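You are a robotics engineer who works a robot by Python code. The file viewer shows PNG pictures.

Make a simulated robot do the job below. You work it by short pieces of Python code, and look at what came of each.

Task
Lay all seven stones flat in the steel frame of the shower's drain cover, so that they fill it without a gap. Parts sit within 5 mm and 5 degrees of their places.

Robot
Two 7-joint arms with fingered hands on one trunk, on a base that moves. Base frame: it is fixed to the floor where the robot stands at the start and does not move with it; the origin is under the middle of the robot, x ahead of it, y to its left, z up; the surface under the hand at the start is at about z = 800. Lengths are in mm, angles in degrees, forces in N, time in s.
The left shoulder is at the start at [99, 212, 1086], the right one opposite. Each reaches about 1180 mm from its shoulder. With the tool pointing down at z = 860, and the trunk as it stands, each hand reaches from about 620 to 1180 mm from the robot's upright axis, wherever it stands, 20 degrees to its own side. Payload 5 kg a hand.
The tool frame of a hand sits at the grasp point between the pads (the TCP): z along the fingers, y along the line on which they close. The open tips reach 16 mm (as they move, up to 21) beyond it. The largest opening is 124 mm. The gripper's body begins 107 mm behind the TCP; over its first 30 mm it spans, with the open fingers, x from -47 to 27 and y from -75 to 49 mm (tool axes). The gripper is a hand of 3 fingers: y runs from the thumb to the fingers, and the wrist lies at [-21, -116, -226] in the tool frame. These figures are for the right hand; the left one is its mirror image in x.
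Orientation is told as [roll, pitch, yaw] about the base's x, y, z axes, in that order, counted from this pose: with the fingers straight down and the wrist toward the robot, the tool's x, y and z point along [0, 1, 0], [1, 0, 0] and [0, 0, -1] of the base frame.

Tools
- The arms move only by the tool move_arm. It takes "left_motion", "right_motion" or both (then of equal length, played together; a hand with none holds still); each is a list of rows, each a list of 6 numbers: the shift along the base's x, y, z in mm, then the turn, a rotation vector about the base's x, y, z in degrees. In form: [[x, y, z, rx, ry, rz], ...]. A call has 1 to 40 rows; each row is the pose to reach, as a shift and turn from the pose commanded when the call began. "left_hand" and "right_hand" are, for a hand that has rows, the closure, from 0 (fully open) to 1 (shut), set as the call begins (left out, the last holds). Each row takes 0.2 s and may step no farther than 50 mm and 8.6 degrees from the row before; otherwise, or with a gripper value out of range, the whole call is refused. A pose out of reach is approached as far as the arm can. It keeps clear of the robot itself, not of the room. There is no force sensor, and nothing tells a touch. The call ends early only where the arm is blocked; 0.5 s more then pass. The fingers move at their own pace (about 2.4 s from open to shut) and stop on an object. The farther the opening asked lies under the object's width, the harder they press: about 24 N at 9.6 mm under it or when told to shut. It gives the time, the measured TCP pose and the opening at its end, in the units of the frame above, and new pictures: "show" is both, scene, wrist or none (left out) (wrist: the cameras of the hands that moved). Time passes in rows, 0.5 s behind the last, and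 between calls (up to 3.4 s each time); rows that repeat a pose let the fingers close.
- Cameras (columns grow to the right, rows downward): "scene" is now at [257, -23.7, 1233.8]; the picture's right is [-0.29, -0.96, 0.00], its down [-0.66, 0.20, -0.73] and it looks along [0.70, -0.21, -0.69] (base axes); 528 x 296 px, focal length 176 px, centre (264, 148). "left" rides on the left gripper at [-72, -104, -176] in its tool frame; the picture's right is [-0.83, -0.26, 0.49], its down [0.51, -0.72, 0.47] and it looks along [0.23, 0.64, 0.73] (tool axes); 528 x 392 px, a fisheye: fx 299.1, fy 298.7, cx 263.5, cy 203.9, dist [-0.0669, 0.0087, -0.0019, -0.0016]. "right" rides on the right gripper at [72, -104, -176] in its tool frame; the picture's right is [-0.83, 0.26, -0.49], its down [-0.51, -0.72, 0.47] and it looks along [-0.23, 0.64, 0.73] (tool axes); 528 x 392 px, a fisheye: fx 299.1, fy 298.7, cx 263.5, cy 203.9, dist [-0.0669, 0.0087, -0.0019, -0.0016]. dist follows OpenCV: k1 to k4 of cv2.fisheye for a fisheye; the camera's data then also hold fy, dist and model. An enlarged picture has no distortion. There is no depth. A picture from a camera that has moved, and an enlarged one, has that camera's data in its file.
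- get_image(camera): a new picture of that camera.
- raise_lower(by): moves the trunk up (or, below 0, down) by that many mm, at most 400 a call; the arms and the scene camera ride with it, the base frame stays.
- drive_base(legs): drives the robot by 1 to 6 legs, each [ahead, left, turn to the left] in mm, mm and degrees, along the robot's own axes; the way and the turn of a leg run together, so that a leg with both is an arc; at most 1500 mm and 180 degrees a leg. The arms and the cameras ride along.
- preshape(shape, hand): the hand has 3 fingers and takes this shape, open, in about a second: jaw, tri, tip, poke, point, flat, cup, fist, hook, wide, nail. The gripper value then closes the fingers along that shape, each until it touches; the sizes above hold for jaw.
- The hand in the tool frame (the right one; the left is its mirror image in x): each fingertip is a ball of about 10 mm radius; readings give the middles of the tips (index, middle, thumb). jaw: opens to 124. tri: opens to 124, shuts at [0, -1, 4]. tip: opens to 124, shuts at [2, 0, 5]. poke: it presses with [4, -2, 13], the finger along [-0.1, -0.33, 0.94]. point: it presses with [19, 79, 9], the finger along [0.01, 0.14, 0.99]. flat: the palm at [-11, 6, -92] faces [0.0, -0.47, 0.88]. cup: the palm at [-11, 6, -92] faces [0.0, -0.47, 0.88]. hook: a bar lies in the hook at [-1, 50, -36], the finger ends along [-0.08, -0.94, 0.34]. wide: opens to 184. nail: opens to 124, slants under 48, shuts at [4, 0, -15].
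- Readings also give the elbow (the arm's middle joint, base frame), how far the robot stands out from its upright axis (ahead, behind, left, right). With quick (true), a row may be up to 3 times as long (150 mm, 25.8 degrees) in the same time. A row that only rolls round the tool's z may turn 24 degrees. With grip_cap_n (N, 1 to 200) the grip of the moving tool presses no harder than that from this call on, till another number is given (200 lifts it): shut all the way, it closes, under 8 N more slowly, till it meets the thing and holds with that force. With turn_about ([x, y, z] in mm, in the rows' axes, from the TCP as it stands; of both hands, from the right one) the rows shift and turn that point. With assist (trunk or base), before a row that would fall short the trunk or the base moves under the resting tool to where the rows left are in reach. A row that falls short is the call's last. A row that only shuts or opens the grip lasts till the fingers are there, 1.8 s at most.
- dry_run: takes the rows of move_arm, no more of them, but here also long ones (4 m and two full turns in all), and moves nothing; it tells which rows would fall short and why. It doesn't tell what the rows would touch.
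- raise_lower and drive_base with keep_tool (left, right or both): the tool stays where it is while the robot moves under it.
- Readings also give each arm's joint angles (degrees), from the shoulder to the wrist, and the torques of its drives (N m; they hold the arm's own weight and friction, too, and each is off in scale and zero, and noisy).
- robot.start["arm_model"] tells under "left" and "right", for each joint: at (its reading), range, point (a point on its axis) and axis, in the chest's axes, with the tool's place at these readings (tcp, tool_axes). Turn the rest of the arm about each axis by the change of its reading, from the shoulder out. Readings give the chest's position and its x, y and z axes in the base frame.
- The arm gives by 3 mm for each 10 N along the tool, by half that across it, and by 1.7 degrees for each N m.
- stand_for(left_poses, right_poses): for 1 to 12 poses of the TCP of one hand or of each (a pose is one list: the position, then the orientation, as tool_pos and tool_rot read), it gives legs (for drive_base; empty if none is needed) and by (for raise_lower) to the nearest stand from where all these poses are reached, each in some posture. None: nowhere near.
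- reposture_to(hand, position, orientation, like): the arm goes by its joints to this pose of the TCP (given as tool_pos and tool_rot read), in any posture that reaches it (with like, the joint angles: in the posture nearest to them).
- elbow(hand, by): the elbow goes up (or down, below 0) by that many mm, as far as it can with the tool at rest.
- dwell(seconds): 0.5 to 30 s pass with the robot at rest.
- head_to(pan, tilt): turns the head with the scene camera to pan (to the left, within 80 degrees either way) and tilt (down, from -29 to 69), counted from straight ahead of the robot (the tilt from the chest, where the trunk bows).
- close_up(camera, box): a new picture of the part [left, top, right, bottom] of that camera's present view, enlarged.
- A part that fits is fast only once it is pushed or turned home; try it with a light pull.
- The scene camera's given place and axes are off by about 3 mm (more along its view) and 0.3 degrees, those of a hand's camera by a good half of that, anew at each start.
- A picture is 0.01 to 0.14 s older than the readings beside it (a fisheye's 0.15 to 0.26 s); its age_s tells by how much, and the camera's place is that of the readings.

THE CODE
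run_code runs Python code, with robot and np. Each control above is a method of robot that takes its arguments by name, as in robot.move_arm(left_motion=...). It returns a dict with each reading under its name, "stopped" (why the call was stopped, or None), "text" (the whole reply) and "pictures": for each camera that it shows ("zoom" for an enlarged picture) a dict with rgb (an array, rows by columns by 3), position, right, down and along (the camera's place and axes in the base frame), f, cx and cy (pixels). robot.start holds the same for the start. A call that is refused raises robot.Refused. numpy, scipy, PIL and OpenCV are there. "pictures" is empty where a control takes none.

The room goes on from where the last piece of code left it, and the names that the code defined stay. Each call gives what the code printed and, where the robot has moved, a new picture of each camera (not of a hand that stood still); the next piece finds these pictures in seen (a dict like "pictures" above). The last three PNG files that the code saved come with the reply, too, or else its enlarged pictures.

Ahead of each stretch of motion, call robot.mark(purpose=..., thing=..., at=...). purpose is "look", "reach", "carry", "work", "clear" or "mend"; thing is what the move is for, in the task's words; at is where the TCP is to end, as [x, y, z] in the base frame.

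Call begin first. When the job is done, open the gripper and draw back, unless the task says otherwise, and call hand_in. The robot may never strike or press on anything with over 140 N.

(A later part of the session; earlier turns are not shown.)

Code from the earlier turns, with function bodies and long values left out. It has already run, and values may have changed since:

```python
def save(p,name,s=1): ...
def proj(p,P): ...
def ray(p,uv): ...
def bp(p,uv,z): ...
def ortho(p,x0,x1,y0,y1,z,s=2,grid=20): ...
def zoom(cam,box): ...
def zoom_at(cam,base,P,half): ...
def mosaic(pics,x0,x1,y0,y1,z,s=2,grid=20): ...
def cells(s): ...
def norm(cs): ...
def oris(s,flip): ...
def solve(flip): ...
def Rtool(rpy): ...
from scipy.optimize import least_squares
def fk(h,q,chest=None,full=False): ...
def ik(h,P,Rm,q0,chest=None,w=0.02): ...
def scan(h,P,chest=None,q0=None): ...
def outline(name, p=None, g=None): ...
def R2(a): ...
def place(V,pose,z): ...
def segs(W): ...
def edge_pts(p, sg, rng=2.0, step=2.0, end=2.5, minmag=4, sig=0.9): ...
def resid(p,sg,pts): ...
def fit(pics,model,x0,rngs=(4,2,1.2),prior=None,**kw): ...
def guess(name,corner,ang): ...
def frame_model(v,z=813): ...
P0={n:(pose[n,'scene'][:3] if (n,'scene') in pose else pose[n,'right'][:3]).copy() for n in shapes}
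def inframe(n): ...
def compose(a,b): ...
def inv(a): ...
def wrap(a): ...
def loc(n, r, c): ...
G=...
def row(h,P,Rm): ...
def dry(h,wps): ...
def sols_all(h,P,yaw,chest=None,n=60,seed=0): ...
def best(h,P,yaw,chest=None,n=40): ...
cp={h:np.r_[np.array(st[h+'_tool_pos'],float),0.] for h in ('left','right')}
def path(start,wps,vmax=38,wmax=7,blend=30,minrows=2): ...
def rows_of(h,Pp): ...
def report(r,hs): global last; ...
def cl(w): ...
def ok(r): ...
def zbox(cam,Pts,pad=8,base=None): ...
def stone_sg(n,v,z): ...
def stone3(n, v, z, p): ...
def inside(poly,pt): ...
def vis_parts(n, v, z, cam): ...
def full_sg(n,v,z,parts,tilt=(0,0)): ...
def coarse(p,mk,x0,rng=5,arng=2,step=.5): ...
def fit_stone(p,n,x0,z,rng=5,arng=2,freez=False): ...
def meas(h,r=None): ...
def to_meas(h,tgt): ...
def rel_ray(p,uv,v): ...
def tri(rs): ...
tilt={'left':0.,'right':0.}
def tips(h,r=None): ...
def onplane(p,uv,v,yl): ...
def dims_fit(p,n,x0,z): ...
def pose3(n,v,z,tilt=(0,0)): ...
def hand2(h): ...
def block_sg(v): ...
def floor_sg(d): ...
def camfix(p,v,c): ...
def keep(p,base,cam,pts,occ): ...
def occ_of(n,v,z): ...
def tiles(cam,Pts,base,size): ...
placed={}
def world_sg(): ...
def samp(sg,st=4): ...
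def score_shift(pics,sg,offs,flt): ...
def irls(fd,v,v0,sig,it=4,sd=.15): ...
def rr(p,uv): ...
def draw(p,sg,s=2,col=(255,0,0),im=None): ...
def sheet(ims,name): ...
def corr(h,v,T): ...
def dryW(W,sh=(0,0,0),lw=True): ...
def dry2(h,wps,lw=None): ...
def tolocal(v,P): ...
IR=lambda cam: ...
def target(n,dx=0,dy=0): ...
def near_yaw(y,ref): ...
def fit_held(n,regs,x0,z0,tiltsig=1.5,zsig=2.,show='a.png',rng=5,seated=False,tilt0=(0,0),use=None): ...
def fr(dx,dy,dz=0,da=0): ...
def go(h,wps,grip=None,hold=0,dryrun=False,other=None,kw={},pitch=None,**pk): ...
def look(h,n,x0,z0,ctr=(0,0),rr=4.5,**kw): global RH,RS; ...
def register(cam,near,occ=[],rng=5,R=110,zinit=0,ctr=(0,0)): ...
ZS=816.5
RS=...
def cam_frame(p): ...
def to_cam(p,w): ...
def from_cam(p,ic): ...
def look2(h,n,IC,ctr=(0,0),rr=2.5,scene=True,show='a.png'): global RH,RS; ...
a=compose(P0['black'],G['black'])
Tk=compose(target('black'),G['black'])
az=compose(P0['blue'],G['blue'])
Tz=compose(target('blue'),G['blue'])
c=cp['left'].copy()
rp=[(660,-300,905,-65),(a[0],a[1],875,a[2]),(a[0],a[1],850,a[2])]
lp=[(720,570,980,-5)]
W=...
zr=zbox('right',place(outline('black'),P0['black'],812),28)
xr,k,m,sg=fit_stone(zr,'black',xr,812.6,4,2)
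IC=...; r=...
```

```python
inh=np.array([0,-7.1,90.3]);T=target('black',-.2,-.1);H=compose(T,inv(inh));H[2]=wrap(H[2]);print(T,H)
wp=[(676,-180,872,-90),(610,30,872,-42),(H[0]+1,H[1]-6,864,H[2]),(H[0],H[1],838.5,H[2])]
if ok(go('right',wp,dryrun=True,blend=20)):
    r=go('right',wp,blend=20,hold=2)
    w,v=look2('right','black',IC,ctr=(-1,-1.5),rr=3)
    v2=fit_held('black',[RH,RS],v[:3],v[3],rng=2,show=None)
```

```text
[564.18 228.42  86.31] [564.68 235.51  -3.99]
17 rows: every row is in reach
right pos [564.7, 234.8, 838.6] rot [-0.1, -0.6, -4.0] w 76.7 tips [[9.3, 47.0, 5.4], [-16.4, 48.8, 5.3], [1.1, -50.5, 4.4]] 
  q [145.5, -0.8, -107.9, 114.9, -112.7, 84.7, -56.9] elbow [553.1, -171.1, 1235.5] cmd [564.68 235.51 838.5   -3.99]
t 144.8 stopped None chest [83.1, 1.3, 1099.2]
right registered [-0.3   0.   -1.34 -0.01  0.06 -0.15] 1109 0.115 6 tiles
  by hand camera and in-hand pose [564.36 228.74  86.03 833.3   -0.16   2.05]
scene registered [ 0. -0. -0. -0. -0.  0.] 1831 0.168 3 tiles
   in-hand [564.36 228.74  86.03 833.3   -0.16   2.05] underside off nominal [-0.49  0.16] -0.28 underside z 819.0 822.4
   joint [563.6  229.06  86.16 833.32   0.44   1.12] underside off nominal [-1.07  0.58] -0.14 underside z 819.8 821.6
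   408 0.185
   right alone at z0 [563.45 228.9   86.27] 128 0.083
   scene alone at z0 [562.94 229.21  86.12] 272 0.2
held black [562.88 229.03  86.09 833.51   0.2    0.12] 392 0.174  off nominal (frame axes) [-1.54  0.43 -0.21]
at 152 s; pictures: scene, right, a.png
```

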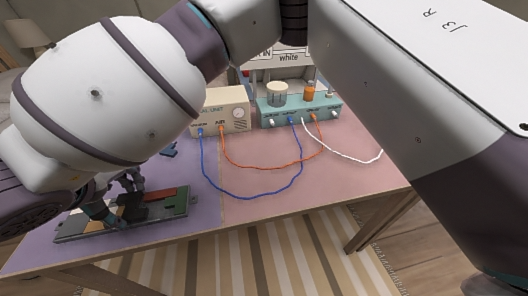

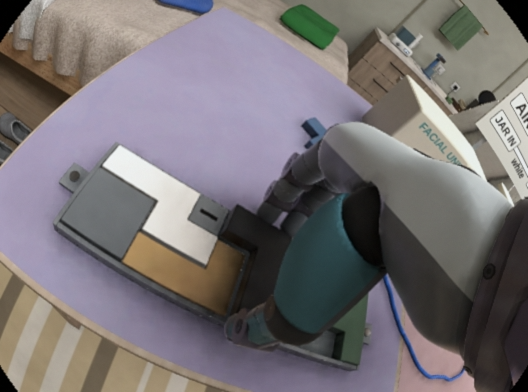

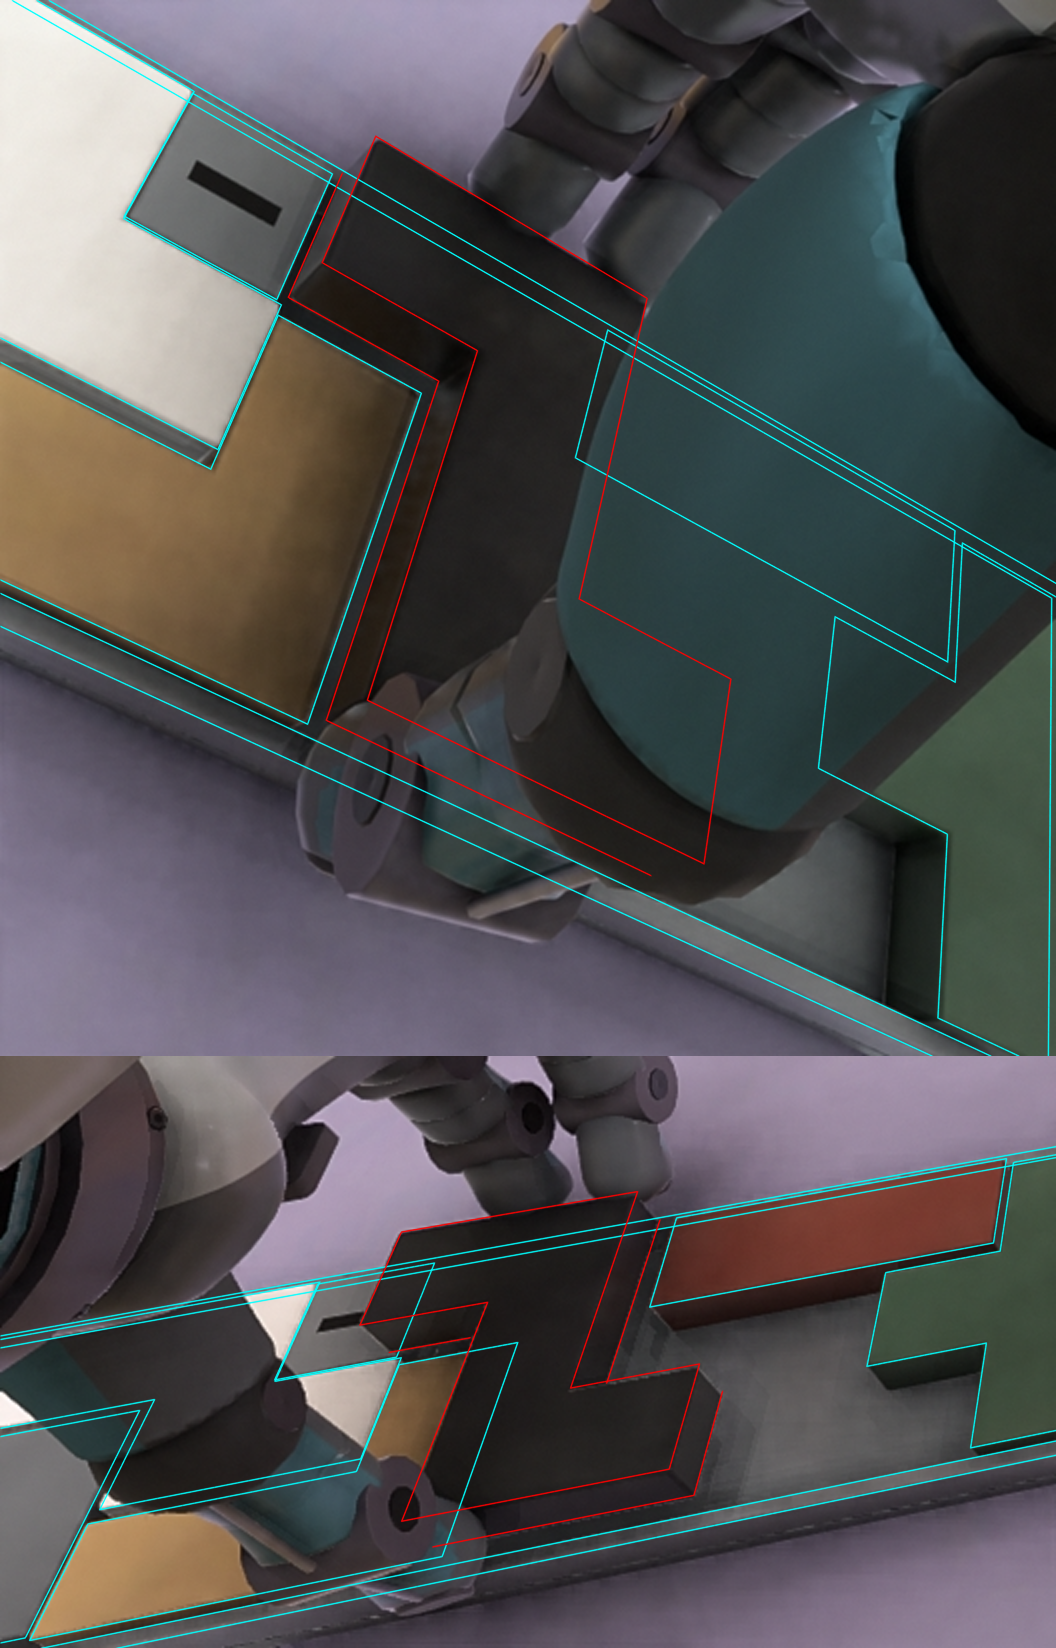

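```python
m0=meas('right')[2]
r=go('right',[cp['right']+fr(1.2,-.55,-3,.2)],vmax=2.5,hold=1)
v=look('right','black',target('black'),833.5+meas('right')[2]-m0,ctr=(-.5,-.5),rr=2.4,rng=2,tiltsig=1,zsig=1)
```

```text
right pos [565.4, 235.3, 836.4] rot [-0.1, -0.6, -4.0] w 76.6 tips [[9.3, 47.0, 5.4], [-16.4, 48.8, 5.3], [0.7, -50.6, 4.1]] 
  q [145.3, -0.8, -108.1, 115.0, -113.0, 84.7, -56.7] elbow [554.7, -173.2, 1233.2] cmd [565.84 234.88 835.5   -3.79]
t 154.8 stopped None chest [83.3, 1.3, 1099.2]
right registered [-0.94 -1.33  0.15 -0.    0.08 -0.24] 1240 0.107 7 tiles
scene registered [ 0. -0. -0. -0. -0. -0.] 1797 0.16 3 tiles
   right alone at z0 [563.3  228.23  86.82] 126 0.146
   scene alone at z0 [562.3  228.18  86.67] 259 0.212
held black [562.69 228.27  86.61 831.03   0.1   -0.21] 380 0.184  off nominal (frame axes) [-1.68 -0.35  0.3 ]
at 160 s; pictures: scene, a.png
```

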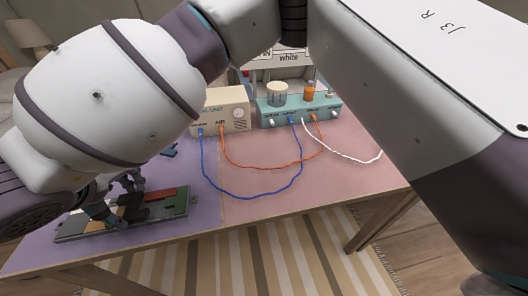

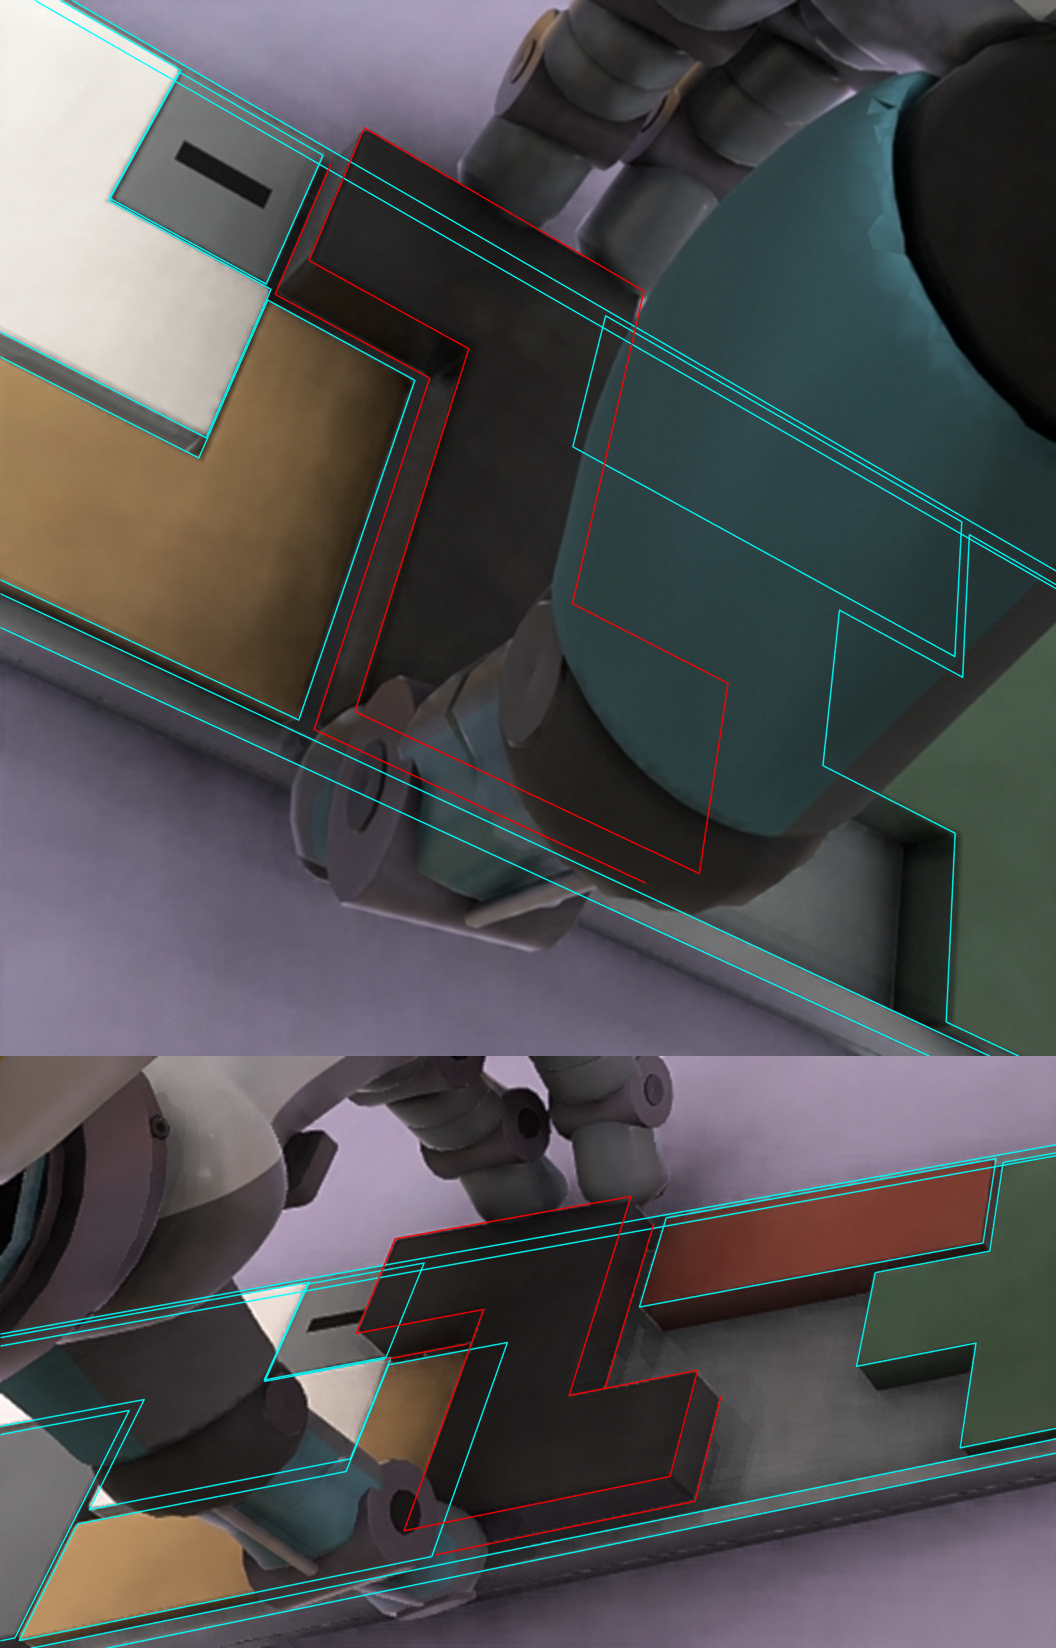

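```python
def irls(fd,v,v0,sig,it=4,sd=.15):
    for _ in range(it):
        r=fd(v);w=1/np.sqrt(1+(r/.3)**2)/sd/np.sqrt(max(1,len(r)/25));b=np.array(v,float)
        v=b+least_squares(lambda x:np.r_[fd(b+x)*w,(b+x-v0)/sig],np.zeros(len(b))).x
    r=fd(v);return v,len(r),round(float(np.median(abs(r))),3)
m0=meas('right')[2];z0=v[3]
r=go('right',[cp['right']+fr(1.6,.2,-1,-.2)],vmax=2,hold=1)
v=look('right','black',target('black'),z0+meas('right')[2]-m0,ctr=(-.7,-.9),rr=2.4,rng=2,tiltsig=1,zsig=1)
```

```text
right pos [566.6, 234.4, 834.5] rot [-0.1, -0.6, -4.0] w 76.9 tips [[9.3, 47.0, 5.4], [-16.4, 48.8, 5.3], [-0.1, -49.9, 3.3]] 
  q [145.2, -0.8, -108.2, 114.7, -113.1, 84.5, -56.9] elbow [552.2, -170.5, 1232.2] cmd [567.45 234.98 834.5   -3.99]
t 163.1 stopped None chest [83.3, 1.1, 1099.2]
right registered [-0.55 -2.37 -0.05  0.01  0.03 -0.17] 1224 0.173 7 tiles
scene registered [ 0.36  0.2  -0.49 -0.   -0.07  0.01] 1847 0.146 3 tiles
   right alone at z0 [566.22 228.63  86.38] 128 0.101
   scene alone at z0 [565.4  229.54  86.24] 269 0.242
held black [564.99 228.98  86.17 829.88   0.04   0.15] 387 0.203  off nominal (frame axes) [ 0.57  0.51 -0.14]
at 168 s; pictures: scene, a.png
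```

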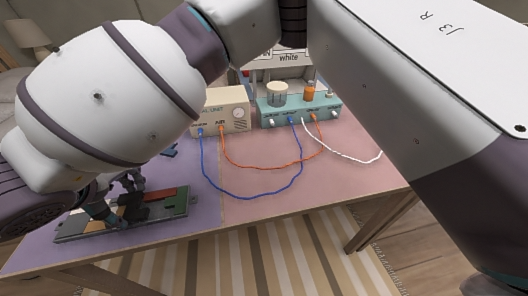

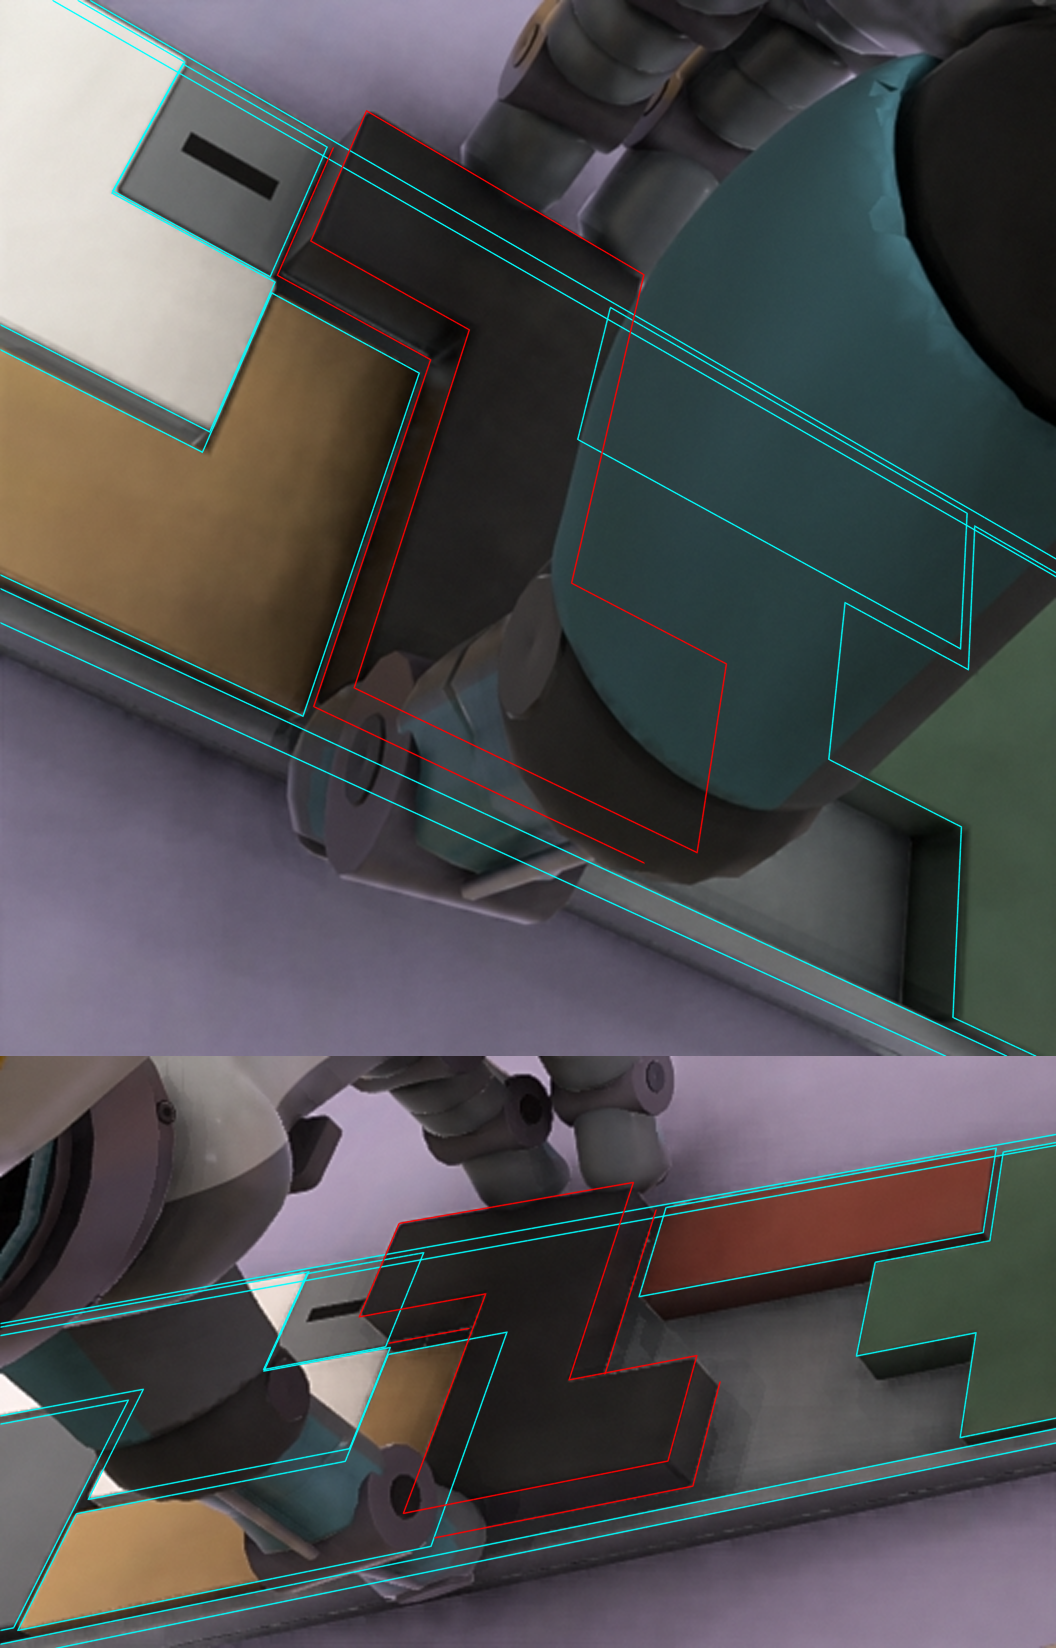

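```python
m0=meas('right')[2];z0=v[3]
r=go('right',[cp['right']+fr(-.6,-.5,-1),cp['right']+fr(-.6,-.5,-5.8)],vmax=2.5,hold=1,blend=.5)
v=look('right','black',target('black'),z0+meas('right')[2]-m0,ctr=(-.7,-1.5),rr=2.4,rng=2,tiltsig=1,zsig=1)
```

```text
right pos [568.4, 235.4, 828.4] rot [-0.1, -0.6, -4.0] w 76.9 tips [[9.3, 47.0, 5.4], [-16.4, 48.8, 5.3], [-0.1, -49.9, 3.3]] 
  q [144.8, -0.8, -108.6, 114.8, -113.7, 84.4, -56.6] elbow [556.8, -170.0, 1229.0] cmd [566.82 234.52 828.7   -3.99]
t 171.3 stopped None chest [83.3, 1.2, 1099.2]
right registered [-0.48 -0.87 -1.06 -0.05  0.09 -0.22] 1099 0.089 7 tiles
scene registered [ 0.44  0.25 -0.6   0.01 -0.05  0.03] 1661 0.128 3 tiles
   right alone at z0 [565.24 227.89  86.35] 127 0.1
   scene alone at z0 [565.49 228.07  86.15] 269 0.299
held black [565.52 227.98  86.23 823.89   0.89   1.11] 395 0.201  off nominal (frame axes) [ 1.16 -0.45 -0.08]
at 177 s; pictures: scene, right, a.png
```

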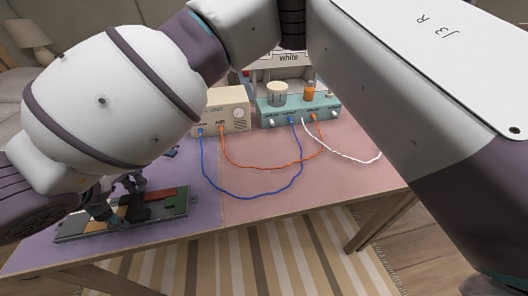

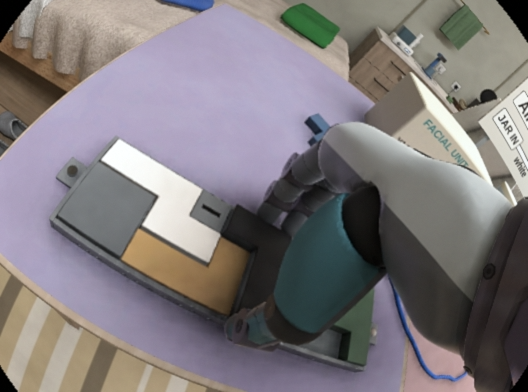

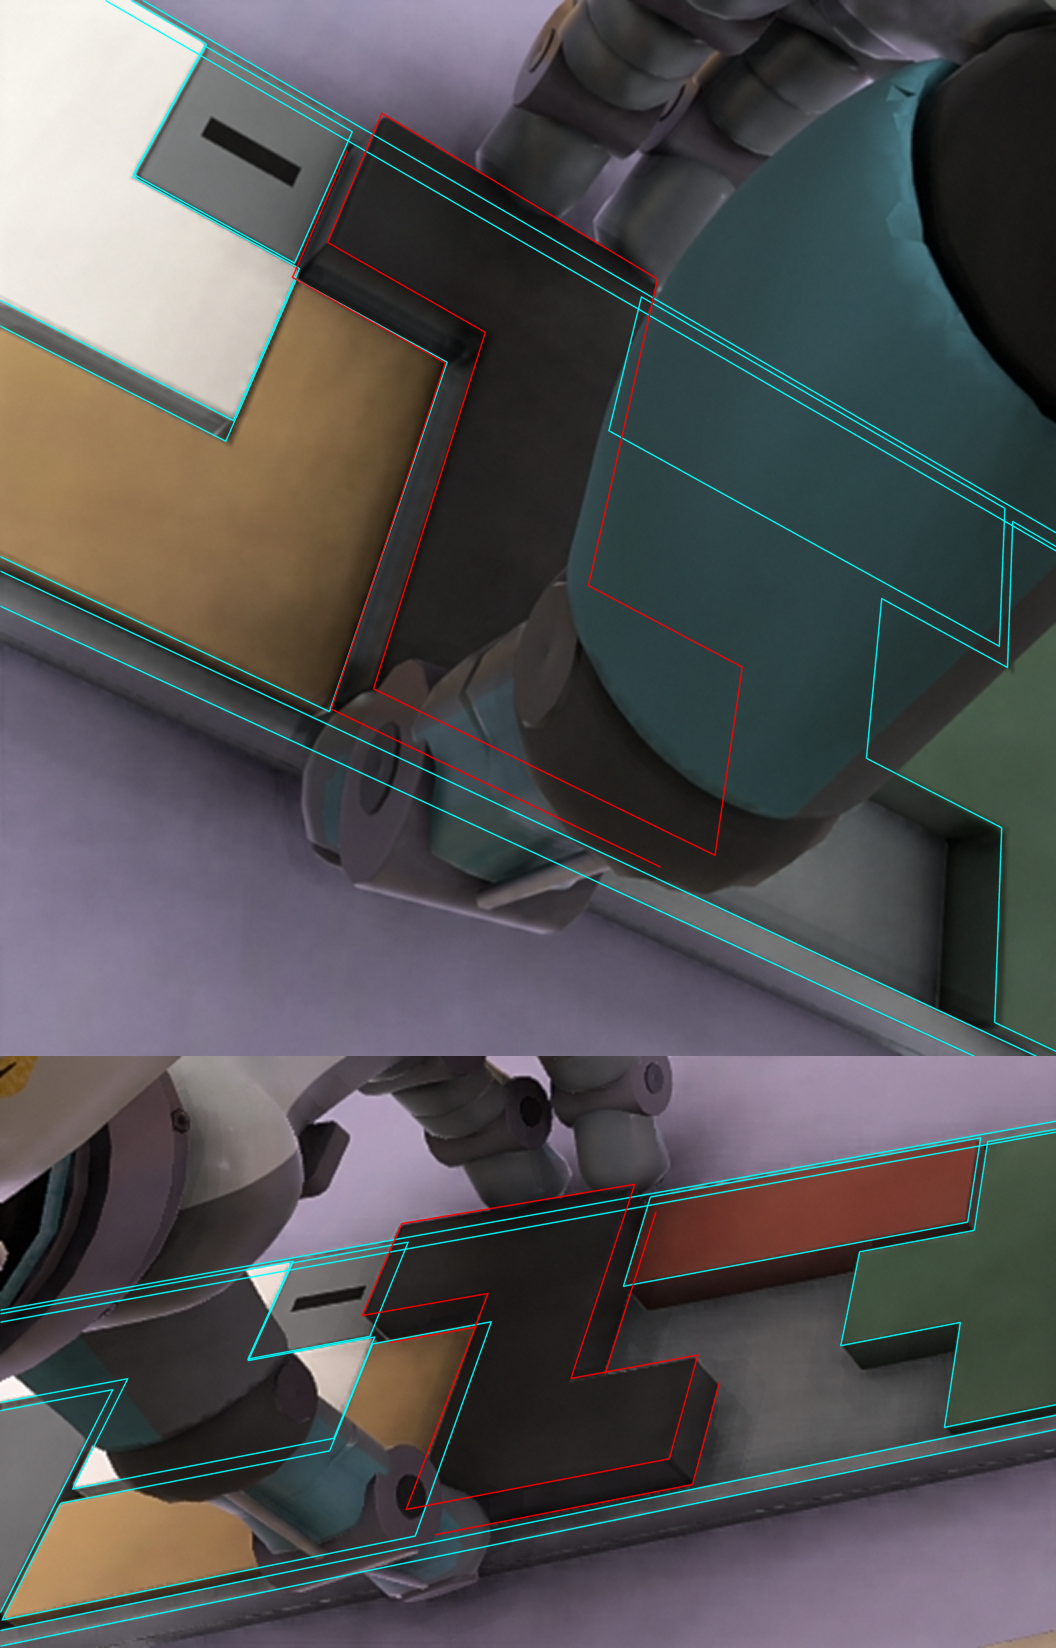

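```python
r=go('right',[cp['right']+fr(-1.6,1.1,-.4)],vmax=2)
robot.mark(purpose='clear',thing='black Z stone',at=[566,236,870])
r=go('right',[],grip=cl(93),hold=3)
v=look('right','black',target('black',-.5,.5),ZS,ctr=(-.7,-1.2),rr=2.4,rng=1.6,tiltsig=1,zsig=1,seated=True)
```

```text
right pos [565.9, 234.0, 828.5] rot [-0.1, -0.6, -4.0] w 76.7 tips [[8.1, 47.0, 5.5], [-16.4, 48.8, 5.3], [1.0, -50.8, 4.0]] 
  q [144.8, -1.0, -108.6, 114.7, -113.6, 84.5, -56.5] elbow [553.9, -166.8, 1227.9] cmd [565.29 235.72 828.3   -3.99]
t 179.5 stopped None chest [83.3, 1.1, 1099.2]
right pos [565.2, 235.4, 827.0] rot [-0.1, -0.6, -4.0] w 91.8 tips [[8.8, 55.9, 4.7], [-16.0, 55.5, 5.7], [-0.1, -56.3, 4.3]] 
  q [144.8, -1.1, -108.6, 114.7, -113.6, 84.5, -56.4] elbow [555.3, -167.4, 1224.8] cmd [565.29 235.72 828.3   -3.99]
t 181.3 stopped None chest [83.2, 1.2, 1099.2]
right registered [-0.6  -1.89 -0.29  0.07  0.04 -0.12] 1013 0.189 7 tiles
scene registered [ 0.34  0.18 -0.52  0.01 -0.09  0.03] 1655 0.159 3 tiles
   right alone at z0 [562.52 229.8   86.01] 70 0.01
   scene alone at z0 [563.67 229.81  86.76] 195 0.216
held black [563.42 229.73  86.46 816.77  -0.31   0.06] 259 0.198  off nominal (frame axes) [-1.04  1.16  0.15]
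at 186 s; pictures: scene, right, a.png
```

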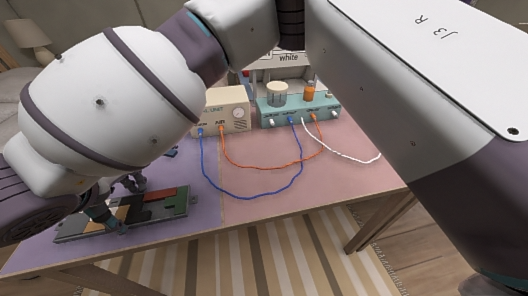

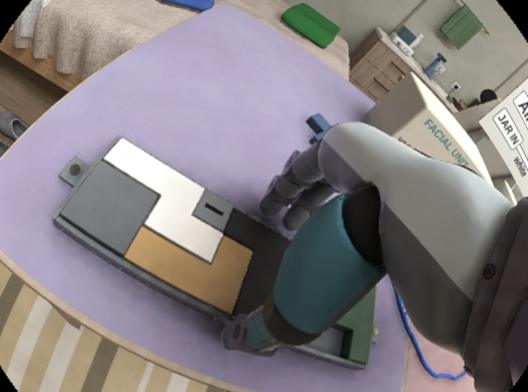

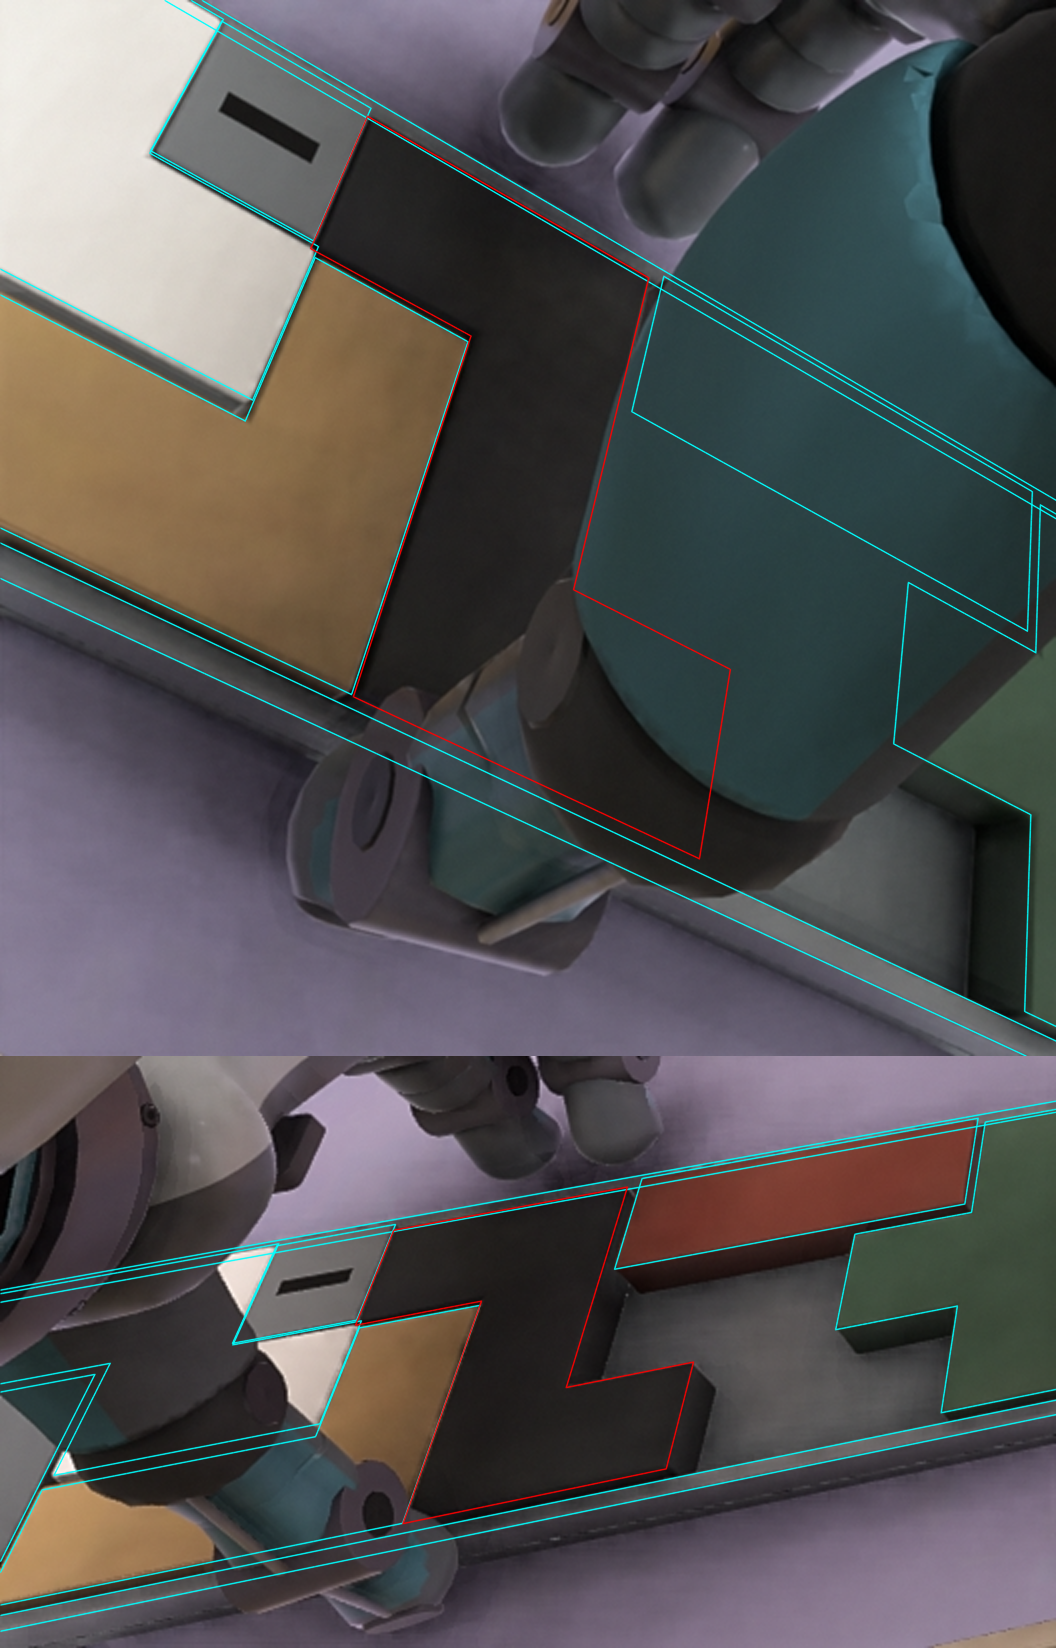

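```python
placed['black']=target('black',-.9,1.1)
c=cp['right'].copy();a=az
wp=[c+[0,0,42,0],(a[0]-10,a[1]+6,872,a[2]+1),(a[0],a[1],850,a[2])]
if ok(go('right',wp,dryrun=True,blend=16)):
    robot.mark(purpose='reach',thing='blue Z stone',at=[a[0],a[1],817])
    r=go('right',[c+[0,0,16,0]],vmax=14)
    r=go('right',wp,blend=16,grip=cl(70),hold=2,pitch=-1.2)
    zr=zbox('right',place(outline('blue'),P0['blue'],812),24);xr,k,m,sg=fit_stone(zr,'blue',P0['blue'],812.6,5,2);print(xr,k,m);save(draw(zr,sg),'a.png')
    print([tolocal(xr,t) for t in tips('right')],outline('blue'))
    RS=register('scene',T,[],rng=1.5)
    for n in ('green','red','black'): v=fit_held(n,[RS],placed[n],ZS,seated=True,zsig=.1,tiltsig=.1,rng=.8,show=None)
    save(mosaic([camfix(p,RS['v'],RS['c']) for p in RS['pics']],500,640,80,400,ZS,3.2,grid=0),'b.png')
```

```text
10 rows: every row is in reach
right pos [565.8, 234.6, 845.2] rot [-0.1, -0.7, -4.0] w 91.8 tips [[8.8, 55.9, 4.7], [-16.0, 55.5, 5.7], [-0.1, -56.3, 4.3]] 
  q [145.8, -0.5, -107.3, 114.9, -112.3, 85.0, -57.4] elbow [552.3, -175.2, 1239.6] cmd [565.29 235.72 844.3   -3.99]
t 189.1 stopped None chest [83.1, 1.1, 1099.2]
right pos [787.6, 180.3, 851.5] rot [0.0, -1.5, -30.9] w 70.2 tips [[7.4, 45.0, 4.8], [-16.0, 44.9, 4.6], [-0.5, -44.8, 3.8]] 
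  q [142.0, 0.8, -110.9, 86.2, -107.5, 87.3, -62.7] elbow [562.2, -182.2, 1202.9] cmd [789.29 179.73 850.   -31.08]
t 191.6 stopped None chest [81.9, -0.3, 1098.4]
[786.93 172.67 -30.7 ] 147 0.22
[array([ 41.82,  14.14, 847.88]), array([ 41.63,  -9.25, 848.08]), array([-48.01,   6.55, 846.53])] [[ 27.23  41.15]
 [  0.62  41.15]
 [  0.62  13.3 ]
 [-27.23  13.3 ]
 [-27.23 -41.15]
 [ -0.62 -41.15]
 [ -0.62 -13.3 ]
 [ 27.23 -13.3 ]]
scene registered [ 0.28 -0.   -0.54  0.01 -0.09  0.02] 2601 0.132 3 tiles
   scene alone at z0 [556.96 123.37 -93.81] 169 0.089
held green [556.98 123.38 -93.81 816.48  -0.04   0.04] 169 0.089  off nominal (frame axes) [-0.62 -0.95 -0.12]
   scene alone at z0 [589.67 170.87  -3.61] 138 0.084
held red [589.69 170.9   -3.67 816.48  -0.08   0.  ] 138 0.078  off nominal (frame axes) [ 1.11 -0.16  0.02]
   scene alone at z0 [563.79 229.85  86.44] 207 0.093
held black [563.79 229.88  86.46 816.48  -0.09   0.09] 206 0.091  off nominal (frame axes) [-0.69  1.33  0.15]
at 196 s; pictures: scene, right, a.png, b.png
```

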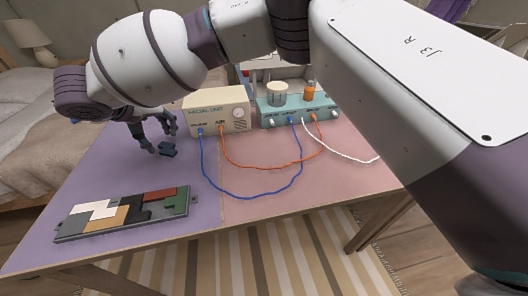

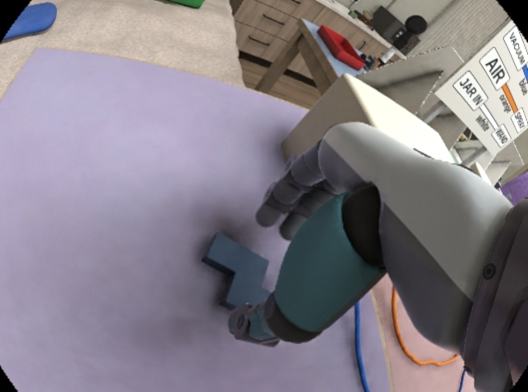

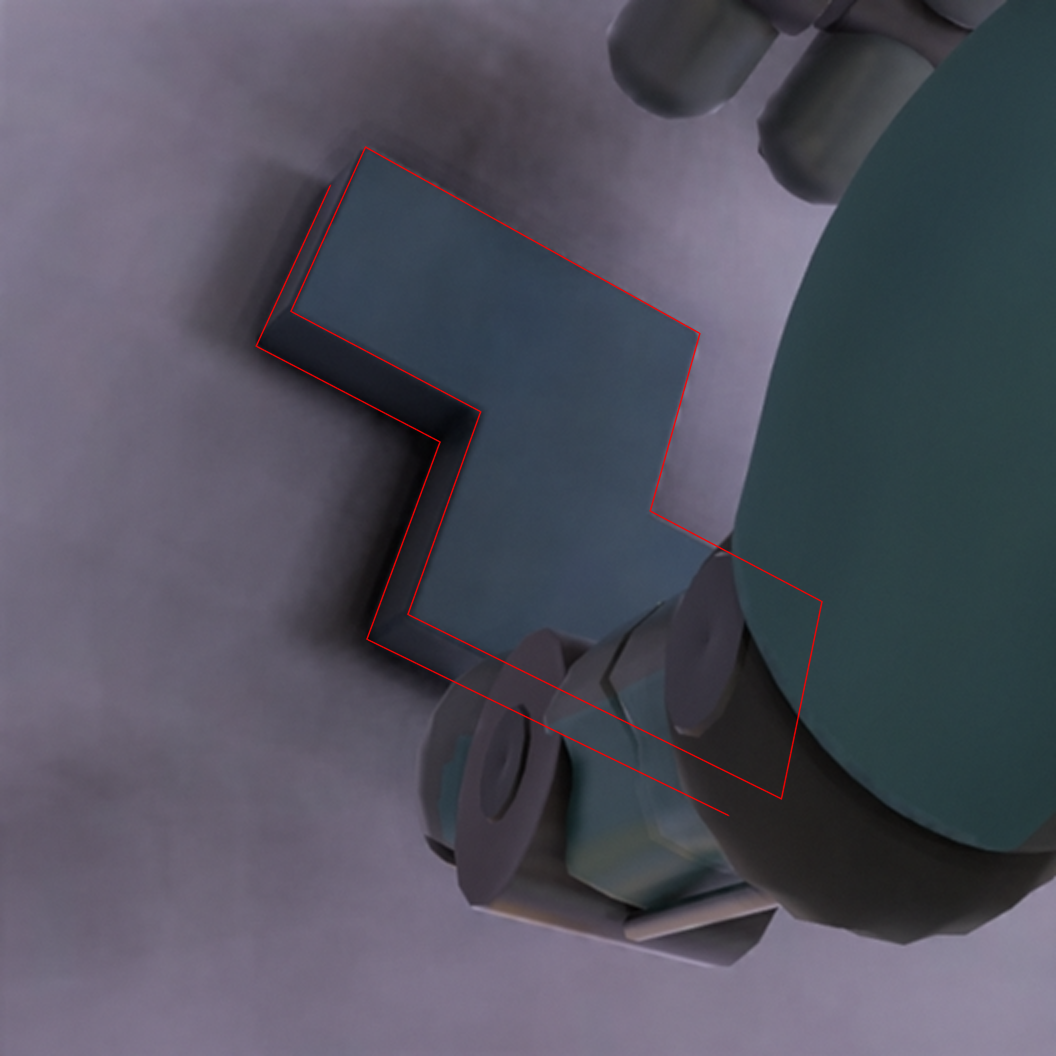

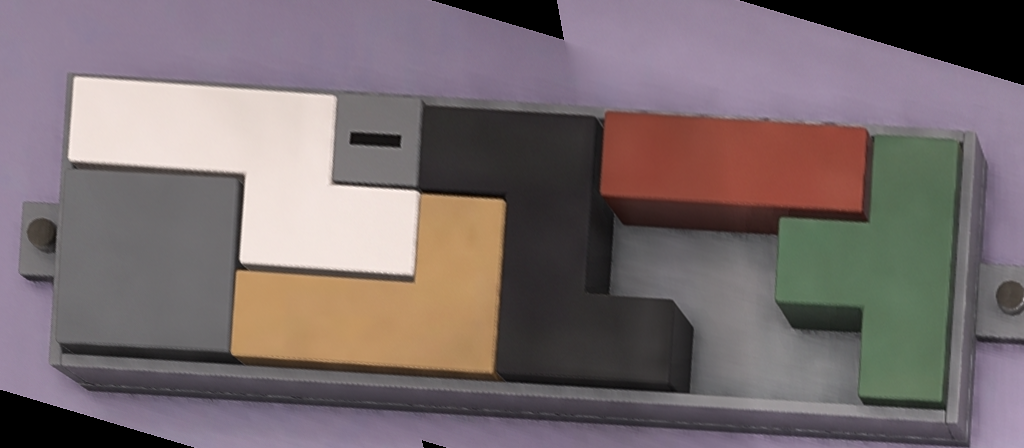

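```python
print(cp,tilt)
print(G['blue'] if 'blue' in G else G)
print(target('blue'))
p=robot.get_image(camera='right')
from PIL import Image
Image.fromarray(p['pictures']['right']['rgb']).save('/tmp/r.png')
```

```text
{'left': array([720., 570., 980.,  -5.]), 'right': array([789.29, 179.73, 850.  , -31.08])} {'left': -1.2, 'right': -1.2}
[0.   6.96 0.  ]
[546.9  173.82  -3.69]
at 198 s; pictures: r.png
```

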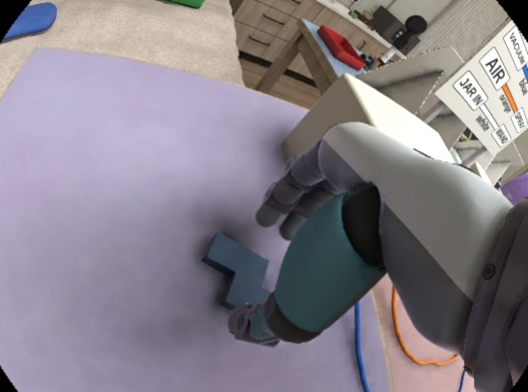

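```python
vb=np.array([786.3,173.2,-30.8])
d=R2(vb[2])@np.array([2.0,0.3])
w=cp['right'].copy();w[:2]+=d;w[2]=816.4
w1=w.copy();w1[2]=838
r=go('right',[w1,w],vmax=12,hold=1)
print([tolocal(vb,t).round(1) for t in tips('right')])
p=zoom('right',[170,200,320,350]) if False else robot.close_up(camera='right',box=[170,200,330,360])
```

```text
right pos [791.2, 178.2, 816.7] rot [0.0, -1.5, -30.8] w 70.2 tips [[7.4, 45.0, 4.8], [-16.0, 44.9, 4.6], [-0.5, -44.8, 3.8]] 
  q [139.7, 0.4, -112.5, 85.7, -109.5, 85.9, -61.5] elbow [565.8, -180.7, 1182.5] cmd [791.16 178.96 816.4  -31.08]
t 201.7 stopped None chest [82.1, -0.2, 1098.4]
[array([ 46.8,  14.2, 813.1]), array([ 46.7,  -9.2, 813.3]), array([-43. ,   6.3, 811.7])]
at 202 s; pictures: scene, right, 764_zoom.png
```

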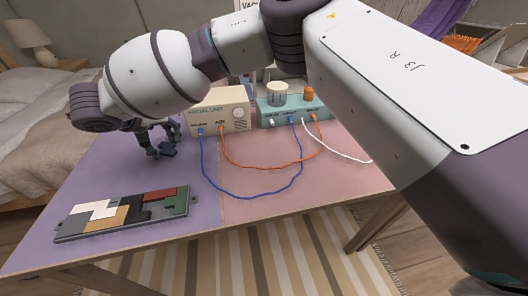

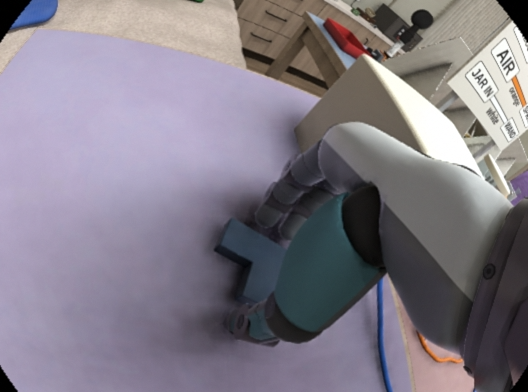

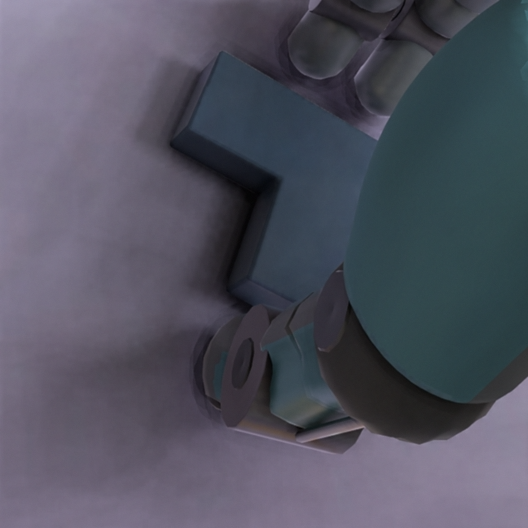

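```python
r=go('right',[],grip=cl(40),hold=2,kw=dict(grip_cap_n=13))
print([tolocal(vb,t).round(1) for t in tips('right')])
p=robot.close_up(camera='right',box=[170,200,330,360])
```

```text
right pos [791.0, 178.2, 817.9] rot [0.0, -1.5, -30.8] w 49.6 tips [[8.8, 33.9, 4.4], [-16.1, 35.2, 4.9], [-0.1, -36.4, 2.9]] 
  q [139.7, 0.4, -112.4, 85.8, -109.4, 85.9, -61.5] elbow [565.8, -180.7, 1182.5] cmd [791.16 178.96 816.4  -31.08]
t 205.1 stopped None chest [82.1, -0.3, 1098.4]
[array([ 35.5,  15.5, 814.4]), array([ 36.8,  -9.4, 813.9]), array([-34.8,   6.6, 814. ])]
at 205 s; pictures: scene, right, 767_zoom.png
```

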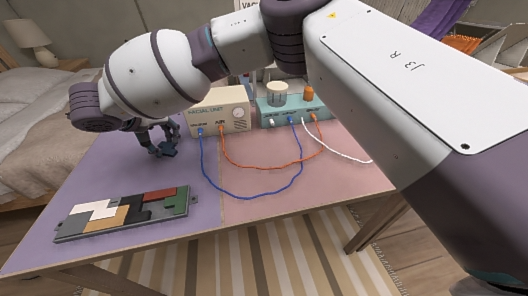

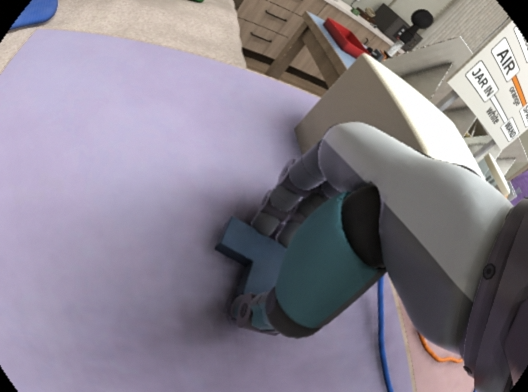

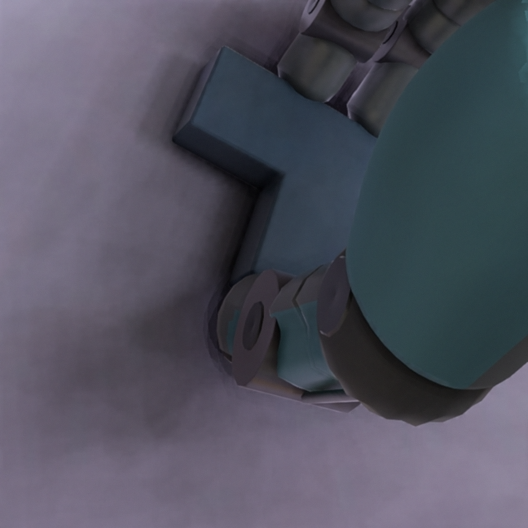

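```python
T=target('blue')
robot.mark(purpose="carry",thing="blue stone into the last gap of the steel frame",at=[547,181,830])
w=cp['right'].copy();w[2]+=25
r=go('right',[w],vmax=10,hold=1)
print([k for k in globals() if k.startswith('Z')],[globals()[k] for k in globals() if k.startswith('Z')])
p=robot.close_up(camera='right',box=[170,200,330,360])
```

```text
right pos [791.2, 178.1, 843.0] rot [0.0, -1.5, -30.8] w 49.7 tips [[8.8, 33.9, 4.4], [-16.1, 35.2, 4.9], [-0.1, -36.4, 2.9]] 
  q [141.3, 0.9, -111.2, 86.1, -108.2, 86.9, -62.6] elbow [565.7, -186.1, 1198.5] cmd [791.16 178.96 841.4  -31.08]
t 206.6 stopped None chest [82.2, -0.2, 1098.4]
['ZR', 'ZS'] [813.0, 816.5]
at 207 s; pictures: scene, right, 770_zoom.png
```

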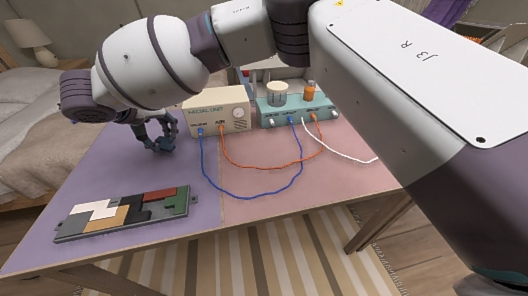

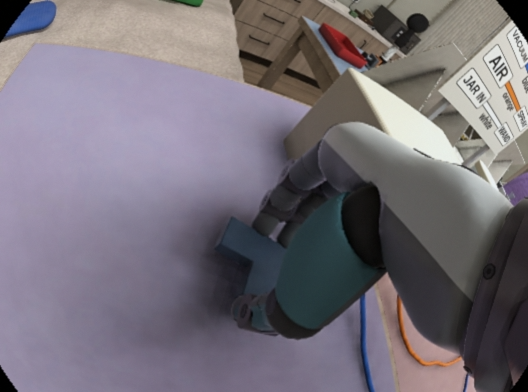

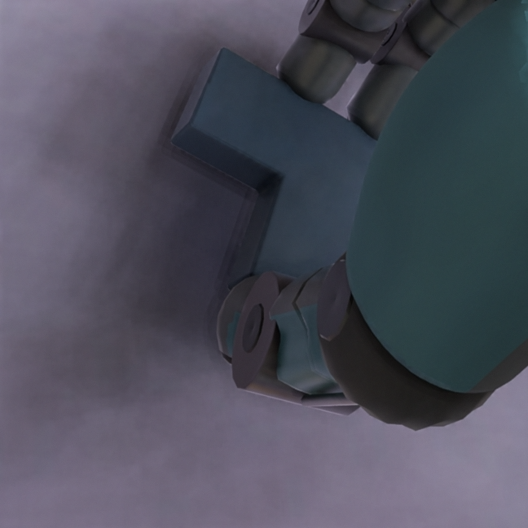

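```python
print([ (k,globals()[k]) for k in ['ze','xe','zt','TH','TT'] if k in globals()])
print(outline('blue'))
```

```text
[('ze', np.float64(838.4999999999999)), ('xe', array([ 683.3, -198.7,   -3.3])), ('TH', 12.6)]
[[ 27.23  41.15]
 [  0.62  41.15]
 [  0.62  13.3 ]
 [-27.23  13.3 ]
 [-27.23 -41.15]
 [ -0.62 -41.15]
 [ -0.62 -13.3 ]
 [ 27.23 -13.3 ]]
at 207 s; pictures: none, as the robot has not moved
```

```python
xe=vb+np.r_[R2(vb[2])@np.array([1.0,0]),0]
ze=838.5
v=fit_held('blue',[IR('right')],xe,ze,rng=3)
pr=robot.get_image(camera='right')['pictures']['right']
IC=to_cam(pr,v)
inh=compose(inv(hand2('right')),v[:3]);print('inh',inh,'dz',v[3]-meas('right')[2])
print([tolocal(v,t).round(1) for t in tips('right')])
```

```text
right alone at z0 [786.74 174.76 -30.42] 109 0.104
held blue [786.64 174.74 -30.18 838.24   1.52  -0.12] 109 0.113  off nominal (frame axes) [239.18  16.36 -26.48]
inh [-2.2  -5.22  0.62] dz -4.755566585498173
[array([ 36.4,  13.6, 839.5]), array([ 37.4, -11.3, 839. ]), array([-34.1,   5.5, 839.1])]
at 210 s; pictures: a.png
```

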